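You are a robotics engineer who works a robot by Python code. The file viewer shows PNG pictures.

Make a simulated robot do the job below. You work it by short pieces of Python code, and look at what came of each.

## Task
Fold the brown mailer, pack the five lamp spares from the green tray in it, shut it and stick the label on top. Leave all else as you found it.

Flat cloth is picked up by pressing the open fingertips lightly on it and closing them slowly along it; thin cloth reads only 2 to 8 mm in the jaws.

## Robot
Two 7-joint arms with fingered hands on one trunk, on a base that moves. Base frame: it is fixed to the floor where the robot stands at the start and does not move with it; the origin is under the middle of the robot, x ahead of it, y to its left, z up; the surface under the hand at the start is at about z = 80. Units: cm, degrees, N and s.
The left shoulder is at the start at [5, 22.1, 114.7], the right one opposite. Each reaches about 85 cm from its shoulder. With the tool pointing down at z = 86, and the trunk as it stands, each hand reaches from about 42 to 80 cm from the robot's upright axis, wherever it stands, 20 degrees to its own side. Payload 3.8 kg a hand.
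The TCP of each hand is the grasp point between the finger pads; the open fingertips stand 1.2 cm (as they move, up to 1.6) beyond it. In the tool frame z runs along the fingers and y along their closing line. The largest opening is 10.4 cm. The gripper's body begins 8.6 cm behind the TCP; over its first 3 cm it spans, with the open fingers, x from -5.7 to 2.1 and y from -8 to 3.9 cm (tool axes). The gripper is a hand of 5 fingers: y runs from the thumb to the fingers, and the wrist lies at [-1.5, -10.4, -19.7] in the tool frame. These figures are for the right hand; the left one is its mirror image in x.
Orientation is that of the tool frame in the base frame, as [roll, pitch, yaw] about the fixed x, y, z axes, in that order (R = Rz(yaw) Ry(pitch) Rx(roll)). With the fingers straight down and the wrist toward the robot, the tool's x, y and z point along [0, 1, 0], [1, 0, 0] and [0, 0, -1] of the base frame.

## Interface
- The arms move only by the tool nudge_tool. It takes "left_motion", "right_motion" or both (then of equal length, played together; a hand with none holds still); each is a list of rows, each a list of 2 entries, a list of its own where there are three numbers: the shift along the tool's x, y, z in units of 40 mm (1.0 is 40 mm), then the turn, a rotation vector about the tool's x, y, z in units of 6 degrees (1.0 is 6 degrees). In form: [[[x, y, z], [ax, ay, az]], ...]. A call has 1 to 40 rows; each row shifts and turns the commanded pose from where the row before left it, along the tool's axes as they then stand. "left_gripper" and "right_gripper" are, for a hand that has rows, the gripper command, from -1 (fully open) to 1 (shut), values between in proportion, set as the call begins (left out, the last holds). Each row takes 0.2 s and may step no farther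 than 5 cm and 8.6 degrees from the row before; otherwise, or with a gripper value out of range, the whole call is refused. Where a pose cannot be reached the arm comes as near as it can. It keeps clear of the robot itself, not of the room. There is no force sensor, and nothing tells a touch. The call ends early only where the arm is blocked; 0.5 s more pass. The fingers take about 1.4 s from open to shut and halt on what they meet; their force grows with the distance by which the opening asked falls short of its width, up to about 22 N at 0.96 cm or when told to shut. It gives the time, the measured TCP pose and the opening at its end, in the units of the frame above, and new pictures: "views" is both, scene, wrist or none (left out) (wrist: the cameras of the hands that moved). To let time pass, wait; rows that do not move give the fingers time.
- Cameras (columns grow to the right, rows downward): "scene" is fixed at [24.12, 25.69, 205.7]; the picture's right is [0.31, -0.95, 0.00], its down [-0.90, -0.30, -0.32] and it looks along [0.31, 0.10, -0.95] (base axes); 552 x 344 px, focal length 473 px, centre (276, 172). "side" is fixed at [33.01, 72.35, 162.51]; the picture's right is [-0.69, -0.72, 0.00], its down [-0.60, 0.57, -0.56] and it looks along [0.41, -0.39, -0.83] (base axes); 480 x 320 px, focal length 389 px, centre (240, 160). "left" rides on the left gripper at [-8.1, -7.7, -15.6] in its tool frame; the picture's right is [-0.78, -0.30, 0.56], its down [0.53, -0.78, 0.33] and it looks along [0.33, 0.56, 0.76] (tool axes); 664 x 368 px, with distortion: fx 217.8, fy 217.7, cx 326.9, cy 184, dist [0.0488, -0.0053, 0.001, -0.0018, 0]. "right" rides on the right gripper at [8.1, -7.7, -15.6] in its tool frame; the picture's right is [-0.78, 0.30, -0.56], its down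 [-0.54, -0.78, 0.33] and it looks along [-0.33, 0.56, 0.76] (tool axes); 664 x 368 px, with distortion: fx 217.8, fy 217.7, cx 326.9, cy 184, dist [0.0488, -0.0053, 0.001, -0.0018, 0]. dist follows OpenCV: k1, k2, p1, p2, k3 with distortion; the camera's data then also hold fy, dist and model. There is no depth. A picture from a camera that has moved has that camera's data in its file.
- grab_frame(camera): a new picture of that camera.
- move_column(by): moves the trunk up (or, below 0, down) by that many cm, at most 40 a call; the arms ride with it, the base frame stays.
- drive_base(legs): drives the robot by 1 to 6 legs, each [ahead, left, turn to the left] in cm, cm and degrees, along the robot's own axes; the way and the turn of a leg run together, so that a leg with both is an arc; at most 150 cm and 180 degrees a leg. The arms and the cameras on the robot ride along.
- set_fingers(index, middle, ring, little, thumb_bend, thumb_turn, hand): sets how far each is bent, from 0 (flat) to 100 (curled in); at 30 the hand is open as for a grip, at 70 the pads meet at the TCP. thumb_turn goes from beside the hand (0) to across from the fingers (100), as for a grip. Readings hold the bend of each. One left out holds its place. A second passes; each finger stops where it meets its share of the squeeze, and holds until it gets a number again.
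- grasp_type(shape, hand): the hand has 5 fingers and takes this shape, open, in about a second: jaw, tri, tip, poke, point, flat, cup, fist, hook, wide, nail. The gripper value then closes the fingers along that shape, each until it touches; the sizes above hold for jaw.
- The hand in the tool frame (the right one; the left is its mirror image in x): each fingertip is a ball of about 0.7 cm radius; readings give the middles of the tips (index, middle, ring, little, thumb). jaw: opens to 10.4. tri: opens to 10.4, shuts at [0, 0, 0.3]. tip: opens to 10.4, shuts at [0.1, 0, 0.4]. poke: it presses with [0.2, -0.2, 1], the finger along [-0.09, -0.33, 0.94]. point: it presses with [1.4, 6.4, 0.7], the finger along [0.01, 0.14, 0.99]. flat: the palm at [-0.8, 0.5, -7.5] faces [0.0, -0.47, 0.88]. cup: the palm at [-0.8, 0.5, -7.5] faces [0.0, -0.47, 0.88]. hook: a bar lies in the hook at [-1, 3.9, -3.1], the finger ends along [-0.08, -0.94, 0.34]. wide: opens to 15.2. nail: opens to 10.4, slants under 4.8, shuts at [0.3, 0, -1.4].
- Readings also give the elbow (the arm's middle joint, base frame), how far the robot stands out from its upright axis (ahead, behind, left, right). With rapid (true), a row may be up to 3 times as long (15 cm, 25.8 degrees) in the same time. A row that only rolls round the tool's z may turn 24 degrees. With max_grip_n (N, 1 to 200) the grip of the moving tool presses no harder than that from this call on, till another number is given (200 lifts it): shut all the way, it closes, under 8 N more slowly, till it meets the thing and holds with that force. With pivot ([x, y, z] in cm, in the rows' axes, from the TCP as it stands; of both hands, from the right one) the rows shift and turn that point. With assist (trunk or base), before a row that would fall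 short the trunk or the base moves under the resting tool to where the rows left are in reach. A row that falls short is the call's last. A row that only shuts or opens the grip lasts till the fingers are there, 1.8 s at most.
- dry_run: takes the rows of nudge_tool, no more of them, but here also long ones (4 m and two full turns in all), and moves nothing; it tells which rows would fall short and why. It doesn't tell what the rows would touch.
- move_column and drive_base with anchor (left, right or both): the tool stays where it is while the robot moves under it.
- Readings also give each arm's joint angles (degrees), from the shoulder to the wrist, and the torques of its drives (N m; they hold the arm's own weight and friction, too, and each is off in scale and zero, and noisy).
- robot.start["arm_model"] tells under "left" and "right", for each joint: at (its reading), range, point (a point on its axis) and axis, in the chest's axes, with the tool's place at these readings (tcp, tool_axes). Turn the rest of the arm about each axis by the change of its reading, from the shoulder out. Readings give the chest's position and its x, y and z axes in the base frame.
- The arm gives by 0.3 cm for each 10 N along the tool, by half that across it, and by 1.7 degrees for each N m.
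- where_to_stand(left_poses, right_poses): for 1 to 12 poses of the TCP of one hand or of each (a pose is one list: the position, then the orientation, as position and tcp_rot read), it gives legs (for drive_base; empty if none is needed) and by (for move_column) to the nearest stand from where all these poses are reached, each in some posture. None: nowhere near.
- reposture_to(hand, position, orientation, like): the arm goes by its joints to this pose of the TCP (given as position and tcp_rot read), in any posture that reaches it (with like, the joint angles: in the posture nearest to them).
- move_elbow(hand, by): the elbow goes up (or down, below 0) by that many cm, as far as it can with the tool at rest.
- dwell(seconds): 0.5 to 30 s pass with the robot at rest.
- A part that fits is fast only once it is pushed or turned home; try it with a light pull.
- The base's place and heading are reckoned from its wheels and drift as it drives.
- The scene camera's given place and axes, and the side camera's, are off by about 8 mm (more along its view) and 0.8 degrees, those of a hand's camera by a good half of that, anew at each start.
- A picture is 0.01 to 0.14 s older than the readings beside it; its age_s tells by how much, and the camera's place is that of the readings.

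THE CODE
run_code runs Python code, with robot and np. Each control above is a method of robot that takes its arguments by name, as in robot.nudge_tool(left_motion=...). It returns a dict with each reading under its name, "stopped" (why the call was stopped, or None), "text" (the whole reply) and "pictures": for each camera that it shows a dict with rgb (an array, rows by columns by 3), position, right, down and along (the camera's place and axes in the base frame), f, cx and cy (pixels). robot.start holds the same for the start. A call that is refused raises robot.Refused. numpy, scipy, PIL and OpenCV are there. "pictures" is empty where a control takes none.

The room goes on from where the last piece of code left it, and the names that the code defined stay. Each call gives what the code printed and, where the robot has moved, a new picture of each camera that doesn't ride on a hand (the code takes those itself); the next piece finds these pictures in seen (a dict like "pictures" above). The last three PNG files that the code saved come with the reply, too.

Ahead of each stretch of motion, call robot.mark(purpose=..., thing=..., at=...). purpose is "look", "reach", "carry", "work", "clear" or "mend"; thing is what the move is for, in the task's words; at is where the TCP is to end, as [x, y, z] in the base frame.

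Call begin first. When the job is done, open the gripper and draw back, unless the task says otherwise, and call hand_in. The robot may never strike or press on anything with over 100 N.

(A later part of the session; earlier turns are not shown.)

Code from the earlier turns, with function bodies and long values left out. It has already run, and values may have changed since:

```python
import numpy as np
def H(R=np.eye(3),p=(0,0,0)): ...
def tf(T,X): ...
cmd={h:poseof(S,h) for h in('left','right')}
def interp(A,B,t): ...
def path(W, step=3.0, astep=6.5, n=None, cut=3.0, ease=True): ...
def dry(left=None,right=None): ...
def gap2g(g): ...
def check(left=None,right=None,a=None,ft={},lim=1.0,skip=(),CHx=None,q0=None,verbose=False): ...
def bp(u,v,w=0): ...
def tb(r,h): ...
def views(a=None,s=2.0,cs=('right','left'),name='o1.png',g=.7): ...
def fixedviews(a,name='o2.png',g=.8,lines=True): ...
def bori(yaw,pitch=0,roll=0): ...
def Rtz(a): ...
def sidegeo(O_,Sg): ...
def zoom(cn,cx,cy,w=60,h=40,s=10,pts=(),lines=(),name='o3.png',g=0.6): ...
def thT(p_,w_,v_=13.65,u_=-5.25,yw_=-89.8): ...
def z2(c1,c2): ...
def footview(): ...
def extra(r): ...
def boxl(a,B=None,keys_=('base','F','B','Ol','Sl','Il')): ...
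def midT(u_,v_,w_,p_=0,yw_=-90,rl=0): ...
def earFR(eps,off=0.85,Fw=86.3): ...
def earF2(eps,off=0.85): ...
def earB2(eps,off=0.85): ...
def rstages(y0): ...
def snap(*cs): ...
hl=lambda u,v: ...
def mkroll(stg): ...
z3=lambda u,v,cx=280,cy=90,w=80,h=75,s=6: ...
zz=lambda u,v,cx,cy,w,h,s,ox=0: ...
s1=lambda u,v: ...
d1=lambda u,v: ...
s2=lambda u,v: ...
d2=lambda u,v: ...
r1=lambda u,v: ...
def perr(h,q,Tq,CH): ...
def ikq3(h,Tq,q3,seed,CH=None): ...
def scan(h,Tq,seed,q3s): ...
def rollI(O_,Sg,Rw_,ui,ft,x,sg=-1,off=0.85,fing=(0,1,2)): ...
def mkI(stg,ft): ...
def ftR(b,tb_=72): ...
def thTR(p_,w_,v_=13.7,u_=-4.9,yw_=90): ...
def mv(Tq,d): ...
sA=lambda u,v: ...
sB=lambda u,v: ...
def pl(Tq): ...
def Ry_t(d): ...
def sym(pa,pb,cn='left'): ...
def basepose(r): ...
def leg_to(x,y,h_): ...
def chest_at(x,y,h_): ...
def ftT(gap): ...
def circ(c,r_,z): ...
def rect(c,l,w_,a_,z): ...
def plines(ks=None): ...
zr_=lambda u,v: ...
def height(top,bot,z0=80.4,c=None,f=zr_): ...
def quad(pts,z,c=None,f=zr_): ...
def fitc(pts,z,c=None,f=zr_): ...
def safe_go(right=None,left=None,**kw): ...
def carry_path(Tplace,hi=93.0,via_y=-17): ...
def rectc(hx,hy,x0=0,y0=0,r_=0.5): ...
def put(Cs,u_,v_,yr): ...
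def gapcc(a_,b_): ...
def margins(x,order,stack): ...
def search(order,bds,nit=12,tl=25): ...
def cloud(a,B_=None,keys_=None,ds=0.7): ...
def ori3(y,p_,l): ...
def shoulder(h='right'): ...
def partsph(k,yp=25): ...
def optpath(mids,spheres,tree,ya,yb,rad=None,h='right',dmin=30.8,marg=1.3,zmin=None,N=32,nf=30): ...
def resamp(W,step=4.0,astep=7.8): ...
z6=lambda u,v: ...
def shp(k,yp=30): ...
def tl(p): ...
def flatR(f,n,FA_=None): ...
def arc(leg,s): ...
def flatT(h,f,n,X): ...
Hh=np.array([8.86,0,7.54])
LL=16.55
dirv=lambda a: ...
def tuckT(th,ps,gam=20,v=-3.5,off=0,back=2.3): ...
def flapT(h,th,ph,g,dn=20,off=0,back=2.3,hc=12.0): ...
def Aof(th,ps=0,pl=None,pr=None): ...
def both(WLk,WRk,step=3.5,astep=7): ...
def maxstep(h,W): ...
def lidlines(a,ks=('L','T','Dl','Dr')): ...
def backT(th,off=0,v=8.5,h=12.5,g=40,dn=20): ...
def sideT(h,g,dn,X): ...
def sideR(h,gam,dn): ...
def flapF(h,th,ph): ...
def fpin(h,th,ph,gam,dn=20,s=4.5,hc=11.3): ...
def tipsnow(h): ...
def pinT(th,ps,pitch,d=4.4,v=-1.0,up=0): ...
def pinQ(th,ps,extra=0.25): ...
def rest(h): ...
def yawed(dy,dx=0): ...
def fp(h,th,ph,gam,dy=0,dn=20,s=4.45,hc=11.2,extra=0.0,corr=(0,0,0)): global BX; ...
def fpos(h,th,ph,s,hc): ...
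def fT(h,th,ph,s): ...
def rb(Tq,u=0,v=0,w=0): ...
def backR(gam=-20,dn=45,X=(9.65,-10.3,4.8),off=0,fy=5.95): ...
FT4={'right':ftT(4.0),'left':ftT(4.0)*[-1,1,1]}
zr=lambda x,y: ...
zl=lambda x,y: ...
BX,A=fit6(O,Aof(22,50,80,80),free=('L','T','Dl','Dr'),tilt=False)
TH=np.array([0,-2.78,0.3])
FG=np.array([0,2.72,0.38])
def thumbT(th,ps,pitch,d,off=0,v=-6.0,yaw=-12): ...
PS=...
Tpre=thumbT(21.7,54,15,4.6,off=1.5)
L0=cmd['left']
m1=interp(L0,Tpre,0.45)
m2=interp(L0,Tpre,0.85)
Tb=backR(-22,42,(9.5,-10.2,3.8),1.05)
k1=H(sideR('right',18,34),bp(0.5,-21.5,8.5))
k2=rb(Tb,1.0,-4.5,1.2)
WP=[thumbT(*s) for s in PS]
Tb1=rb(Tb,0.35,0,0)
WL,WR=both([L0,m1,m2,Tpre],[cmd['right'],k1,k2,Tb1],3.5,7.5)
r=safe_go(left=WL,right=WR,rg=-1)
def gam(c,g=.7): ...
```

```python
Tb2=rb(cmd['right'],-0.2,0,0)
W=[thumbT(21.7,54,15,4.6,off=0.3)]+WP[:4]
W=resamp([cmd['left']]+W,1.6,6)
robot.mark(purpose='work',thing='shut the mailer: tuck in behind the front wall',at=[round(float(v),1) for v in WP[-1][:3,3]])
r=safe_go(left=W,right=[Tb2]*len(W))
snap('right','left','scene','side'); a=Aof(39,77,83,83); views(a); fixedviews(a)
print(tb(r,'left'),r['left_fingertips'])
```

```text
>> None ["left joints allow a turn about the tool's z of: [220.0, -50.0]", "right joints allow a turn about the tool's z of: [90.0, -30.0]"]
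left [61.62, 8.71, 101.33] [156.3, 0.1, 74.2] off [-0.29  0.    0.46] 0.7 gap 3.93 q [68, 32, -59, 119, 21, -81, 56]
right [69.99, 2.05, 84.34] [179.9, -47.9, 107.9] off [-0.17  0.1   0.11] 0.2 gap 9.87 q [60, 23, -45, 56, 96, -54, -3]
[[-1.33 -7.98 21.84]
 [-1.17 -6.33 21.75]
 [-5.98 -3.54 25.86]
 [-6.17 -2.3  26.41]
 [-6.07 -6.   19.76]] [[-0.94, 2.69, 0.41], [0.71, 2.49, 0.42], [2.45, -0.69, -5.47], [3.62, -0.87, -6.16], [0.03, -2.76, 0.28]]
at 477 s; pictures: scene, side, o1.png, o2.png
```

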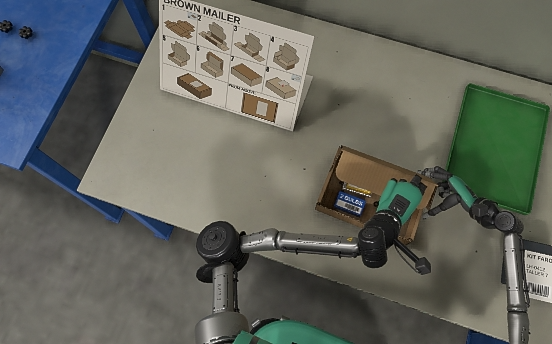

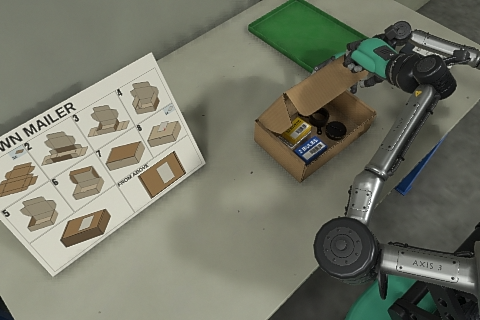

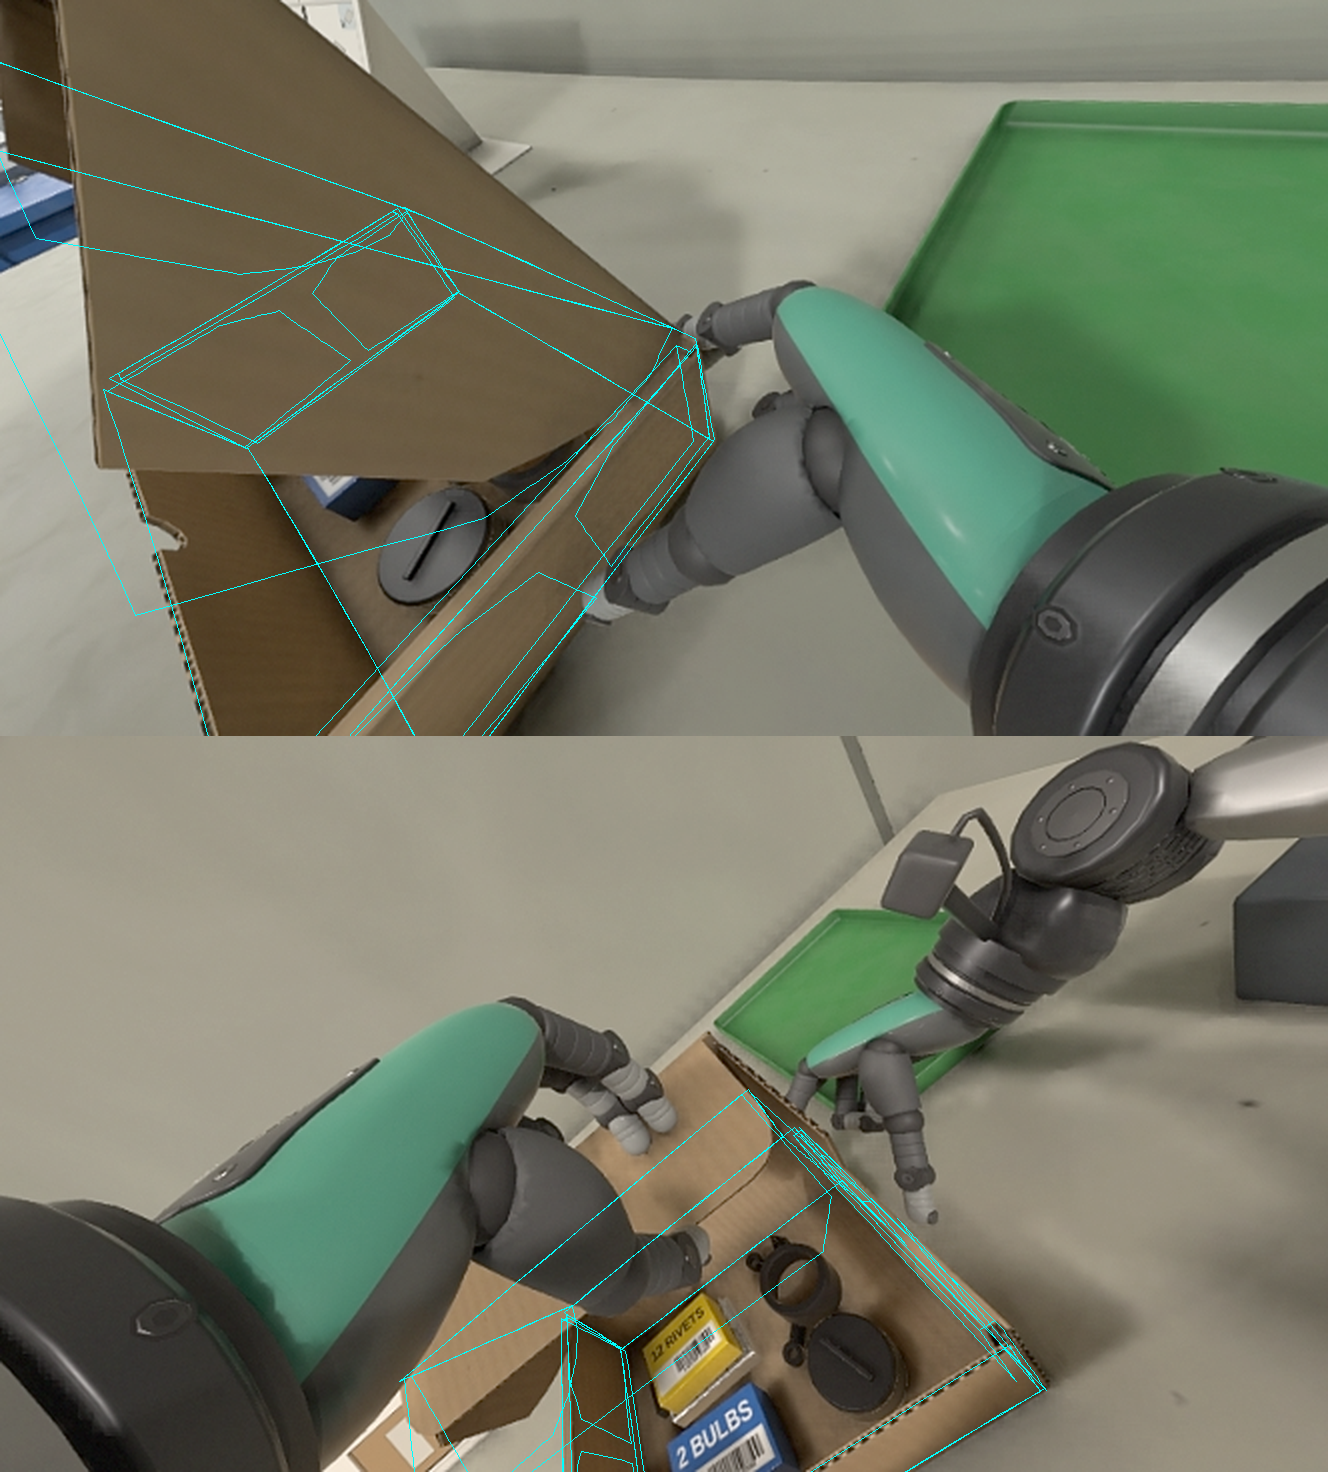

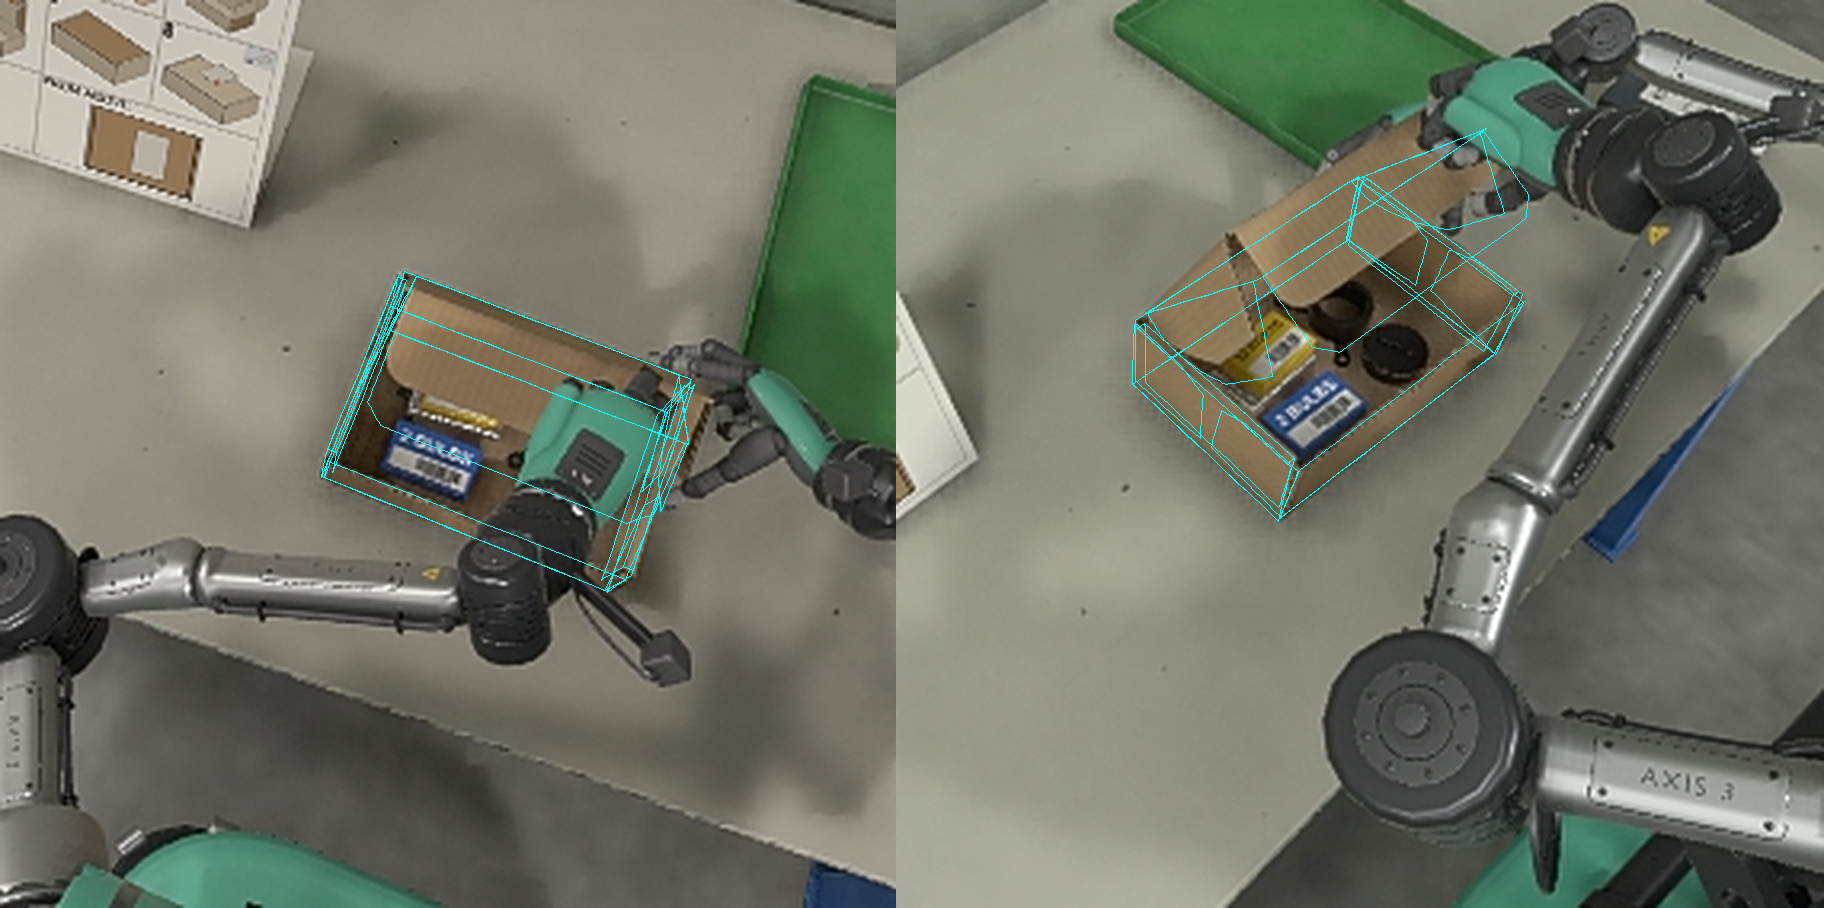

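```python
TH=np.array([0,-3.03,0.3]); FG=np.array([0,2.97,0.38])   # gap 4.5
kw=dict(v=-7.2,yaw=-7)
def rep(s):
    Tq=thumbT(*s,**kw); F_=tf(np.linalg.inv(BX),tf(Tq,FG))-Hh; return 'f %.2f e %.1f'%(F_@dirv(s[0]-90)-0.85,LL-F_@dirv(s[0]))
PA=[(22.5,60,1,4.9),(23,72,-1,4.75),(24,85,-3,4.55),(25.5,96,-4,4.35),(28,101,-3,4.25)]
PB=[(t_,p_,t_-31+(p_-101)*0.5,4.2) for t_,p_ in [(33,102),(39,102),(45,102),(51,102),(57,102)]]
for s in PA+PB: print(s,rep(s))
L0=cmd['left']
u1=rb(L0,-0.4,0,3.0); u2=interp(L0,thumbT(*PA[0],**kw),0.45); u2[:3,3]=bp(-3.3,-7,26.9)
u3=thumbT(22,57,3,4.9,off=0.9,**kw)
Wre=path([L0,u1,u2,u3],step=2.0,astep=6.5,cut=1.2)
for Tq in Wre: print(np.round(tf(np.linalg.inv(BX),tf(Tq,np.array([TH,FG]))),1).tolist())
WA=[thumbT(*s,**kw) for s in PA]; WBq=[thumbT(*s,**kw) for s in PB]
print(dry(left=Wre+WA+WBq)[:50], maxstep('left',Wre+WA+WBq))
```

```text
(22.5, 60, 1, 4.9) f 0.86 e -1.0
(23, 72, -1, 4.75) f 0.31 e 0.2
(24, 85, -3, 4.55) f -0.04 e 1.5
(25.5, 96, -4, 4.35) f -0.13 e 2.6
(28, 101, -3, 4.25) f -0.13 e 3.1
(33, 102, 2.5, 4.2) f -0.05 e 3.1
(39, 102, 8.5, 4.2) f -0.05 e 3.1
(45, 102, 14.5, 4.2) f -0.04 e 3.1
(51, 102, 20.5, 4.2) f -0.04 e 3.1
(57, 102, 26.5, 4.2) f -0.03 e 3.1
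[[-6.1, -6.0, 19.9], [-0.7, -7.1, 22.2]]
[[-6.3, -6.0, 21.4], [-0.8, -7.1, 23.6]]
[[-6.3, -6.1, 23.1], [-0.8, -7.2, 25.1]]
[[-6.0, -6.4, 24.8], [-0.3, -7.4, 26.3]]
[[-4.9, -6.7, 25.7], [1.0, -7.6, 26.7]]
[[-3.3, -7.0, 25.7], [2.6, -7.8, 26.3]]
[[-2.3, -7.1, 25.6], [3.7, -7.9, 26.0]]
[[-1.8, -7.2, 25.6], [4.1, -7.9, 25.8]]
every row is in reach
left fingertips at the last  (np.float64(1.7), np.float64(6.0))
at 477 s; pictures: scene, side
```

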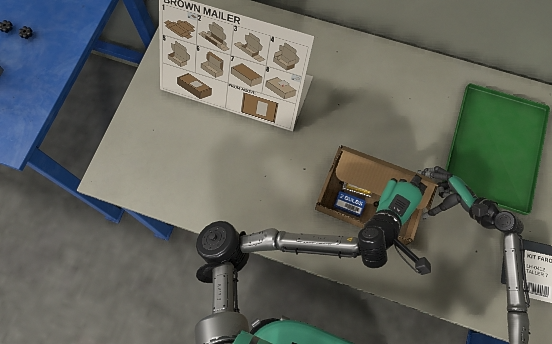

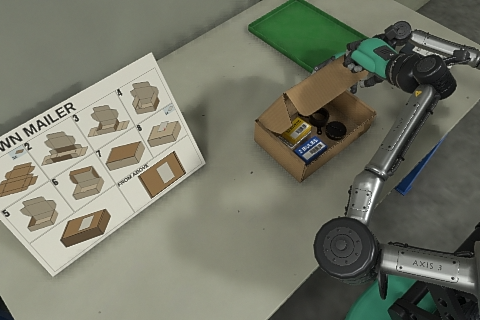

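```python
import inspect
snap('left','right','scene','side')
a=Aof(27,90,pl=78,pr=78)
views(None); fixedviews(a,lines=False)
Bi=np.linalg.inv(BX)
def showW(W,tipsT=None):
    for T_ in W:
        th_=tf(Bi,tf(T_,np.array([TH]))[0:1])[0]; fg_=tf(Bi,tf(T_,np.array([FG]))[0:1])[0]
        print(np.round(T_[:3,3],1),'thumb',np.round(th_,2),'fing',np.round(fg_,2))
print('cur'); showW([cmd['left']])
for n_,W in (('re',Wre),('A',WA),('B',WBq)):
    print(n_); showW(W)
print(np.round(tf(Bi,tipsnow('left')),2))
```

```text
cur
[ 61.9   8.7 100.9] thumb [-6.03 -5.95 19.21] fing [-0.6  -7.11 21.48]
re
[ 61.8   8.7 101.6] thumb [-6.13 -5.95 19.95] fing [-0.7  -7.11 22.22]
[ 61.7   8.7 103. ] thumb [-6.28 -5.98 21.37] fing [-0.83 -7.13 23.59]
[ 61.7   8.6 104.6] thumb [-6.33 -6.11 23.13] fing [-0.78 -7.22 25.11]
[ 62.1   8.3 106.1] thumb [-6.04 -6.38 24.81] fing [-0.33 -7.41 26.34]
[ 63.3   8.  106.7] thumb [-4.85 -6.7  25.67] fing [ 0.99 -7.62 26.68]
[ 64.9   7.6 106.5] thumb [-3.3  -6.96 25.69] fing [ 2.61 -7.79 26.28]
[ 65.9   7.4 106.3] thumb [-2.28 -7.13 25.6 ] fing [ 3.66 -7.89 25.95]
[ 66.4   7.3 106.2] thumb [-1.81 -7.2  25.57] fing [ 4.14 -7.93 25.8 ]
A
[ 66.    7.4 104.9] thumb [-2.22 -7.2  24.34] fing [ 3.74 -7.93 24.37]
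[ 65.8   7.4 103.7] thumb [-2.42 -7.2  23.24] fing [ 3.54 -7.93 23.05]
[ 65.8   7.4 102.4] thumb [-2.46 -7.2  22.01] fing [ 3.48 -7.93 21.62]
[ 65.8   7.4 101.2] thumb [-2.43 -7.2  20.96] fing [ 3.5  -7.93 20.46]
[ 65.5   7.4 100.5] thumb [-2.77 -7.2  20.16] fing [ 3.18 -7.93 19.77]
B
[64.5  7.5 99.7] thumb [-3.75 -7.2  19.07] fing [ 2.21 -7.93 19.25]
[63.3  7.6 98.6] thumb [-4.88 -7.2  17.69] fing [ 1.02 -7.92 18.5 ]
[62.2  7.6 97.4] thumb [-5.87 -7.2  16.2 ] fing [-0.08 -7.91 17.62]
[61.3  7.7 96.2] thumb [-6.69 -7.2  14.61] fing [-1.09 -7.89 16.64]
[60.5  7.8 94.8] thumb [-7.35 -7.2  12.95] fing [-1.98 -7.86 15.55]
[[-1.12 -7.96 21.4 ]
 [-0.94 -6.24 21.3 ]
 [-5.75 -3.47 25.5 ]
 [-5.93 -2.28 26.1 ]
 [-5.97 -5.99 19.3 ]]
at 477 s; pictures: scene, side, o1.png, o2.png
```

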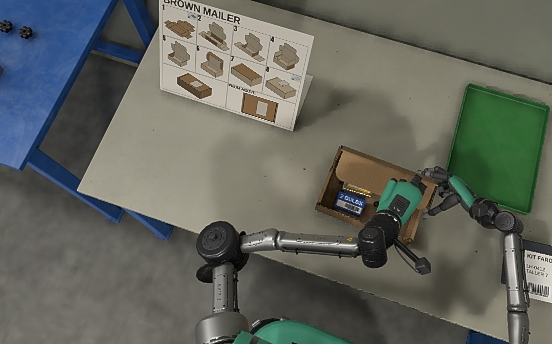

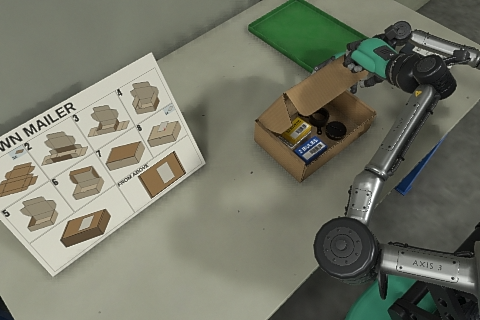

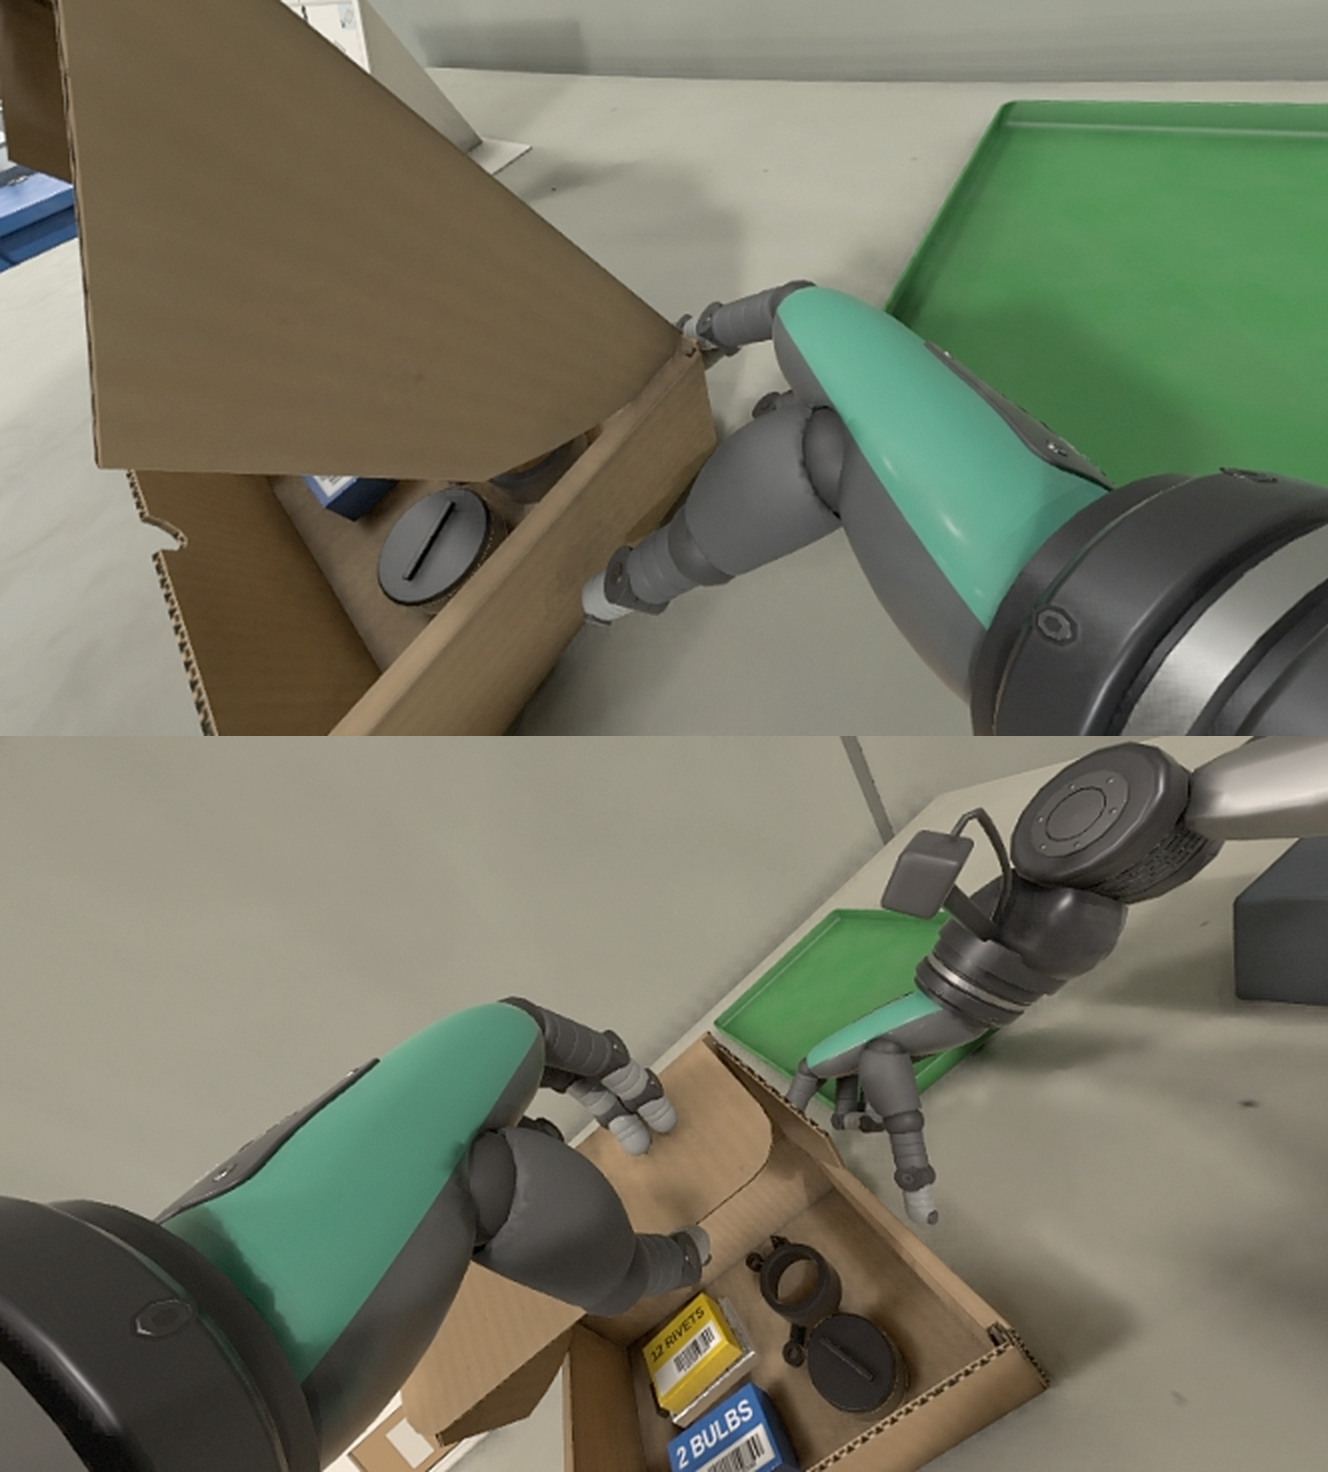

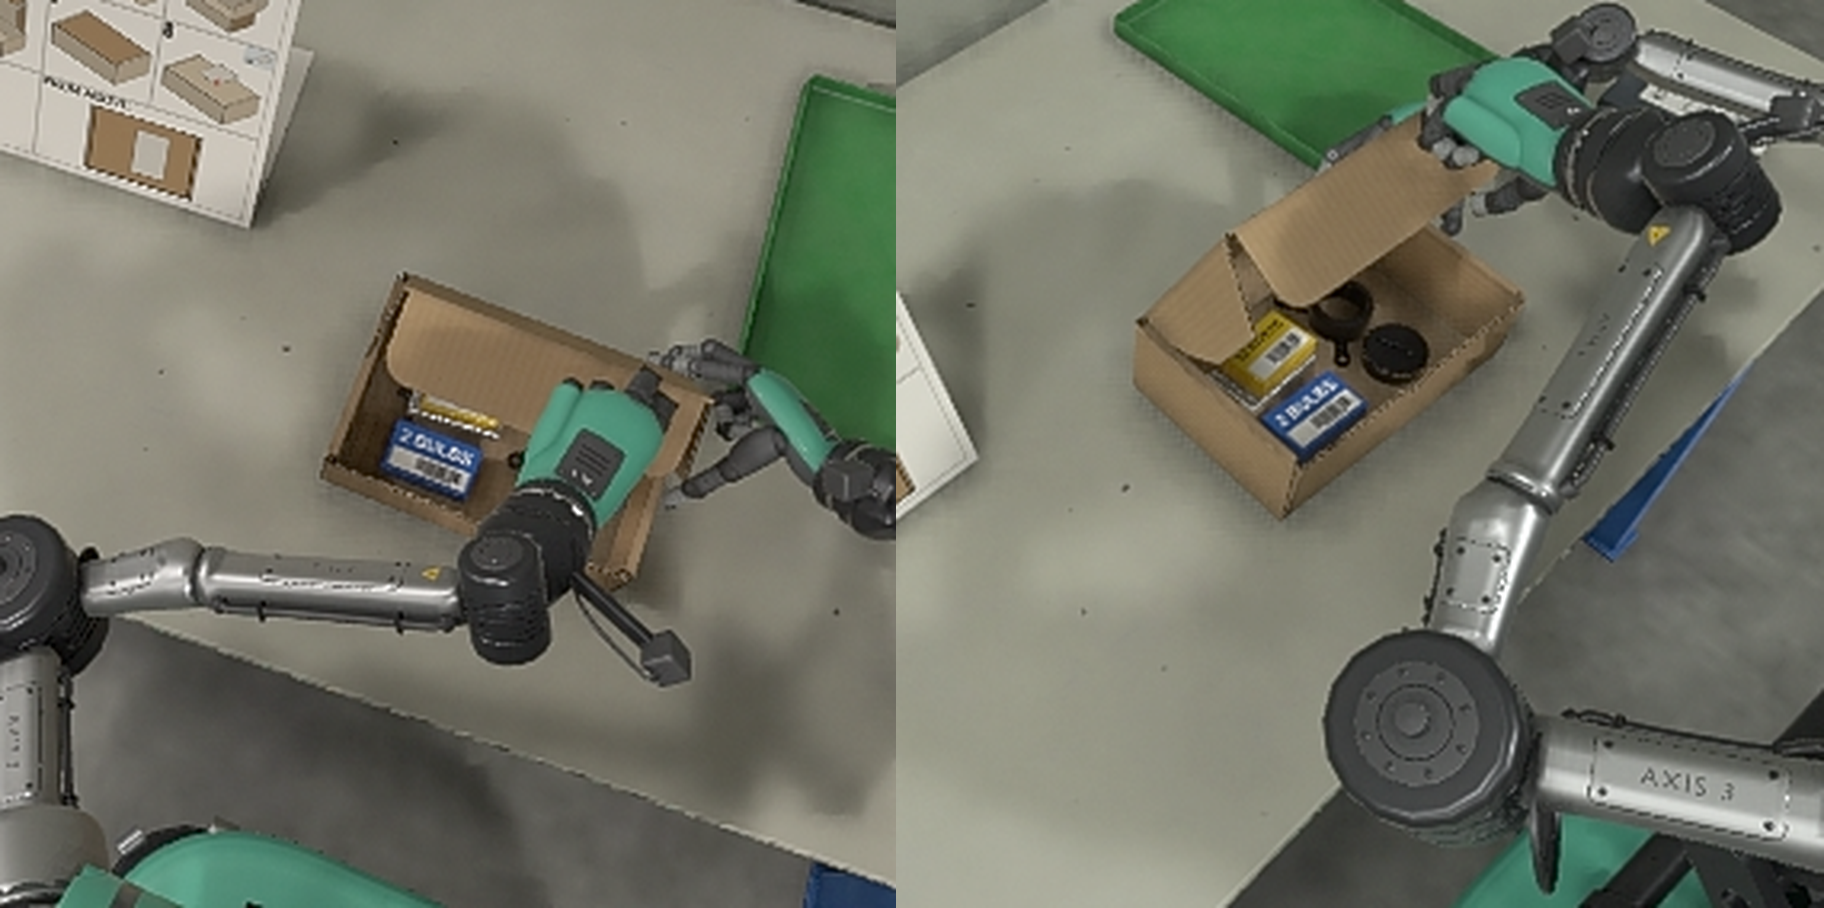

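View /tmp/o1.png

```text
The path /tmp/o1.png does not exist. Please provide a valid path.
```

```python
robot.mark(purpose="mend",thing="tuck flap of the mailer's lid",at=np.round(Wre[-1][:3,3],1).tolist())
r=safe_go(left=Wre,lg=gap2g(4.5))
snap('left','right','scene','side')
print(np.round(tf(Bi,tipsnow('left')),2))
a=Aof(22,57,pl=78,pr=78)
views(a)
```

```text
>> None ["left joints allow a turn about the tool's z of: [110.0, -90.0]"]
left [66.37, 7.31, 106.14] [177.1, 0.0, 79.0] off [-0.05 -0.02 -0.09] 0.1 gap 4.43 q [84, 16, -54, 88, 41, -95, 46]
right [70.1, 2.0, 84.32] [-180.0, -47.9, 107.7] off [-0.06  0.05  0.09] 0.3 gap 9.87 q [60, 23, -45, 56, 96, -54, -3]
[[ 3.85 -8.81 25.8 ]
 [ 4.13 -7.09 25.8 ]
 [ 0.37 -4.95 31.5 ]
 [ 0.29 -3.85 32.2 ]
 [-1.88 -7.21 25.6 ]]
at 479 s; pictures: scene, side, o1.png
```

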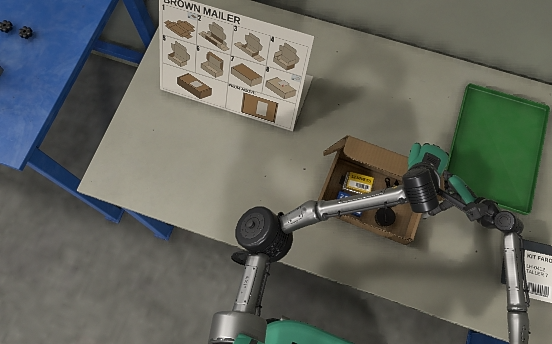

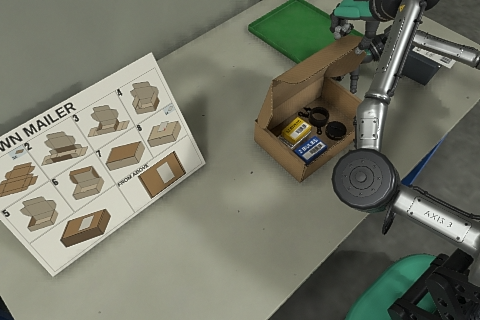

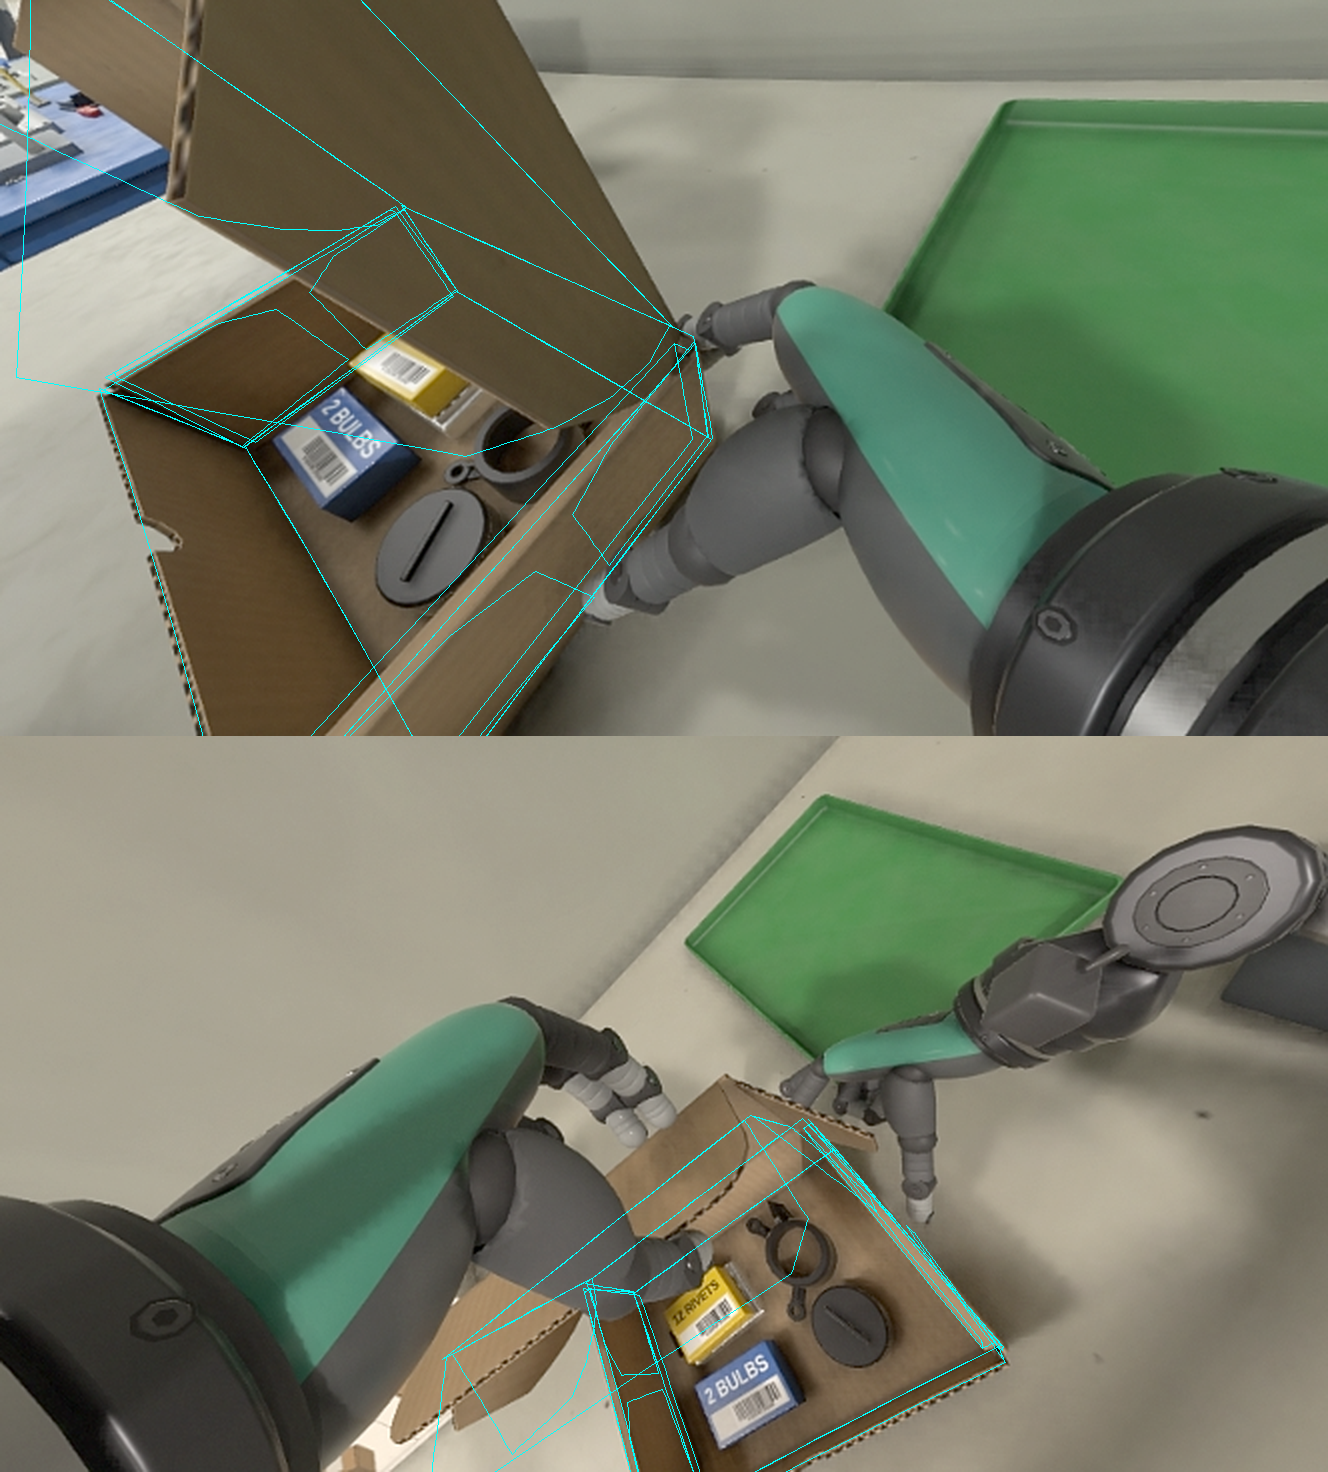

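```python
views(None); fixedviews(a,lines=False)
I1=zoom('left',330,240,w=140,h=120,s=5,name='o3.png')
```

```text
at 479 s; pictures: o1.png, o2.png, o3.png
```

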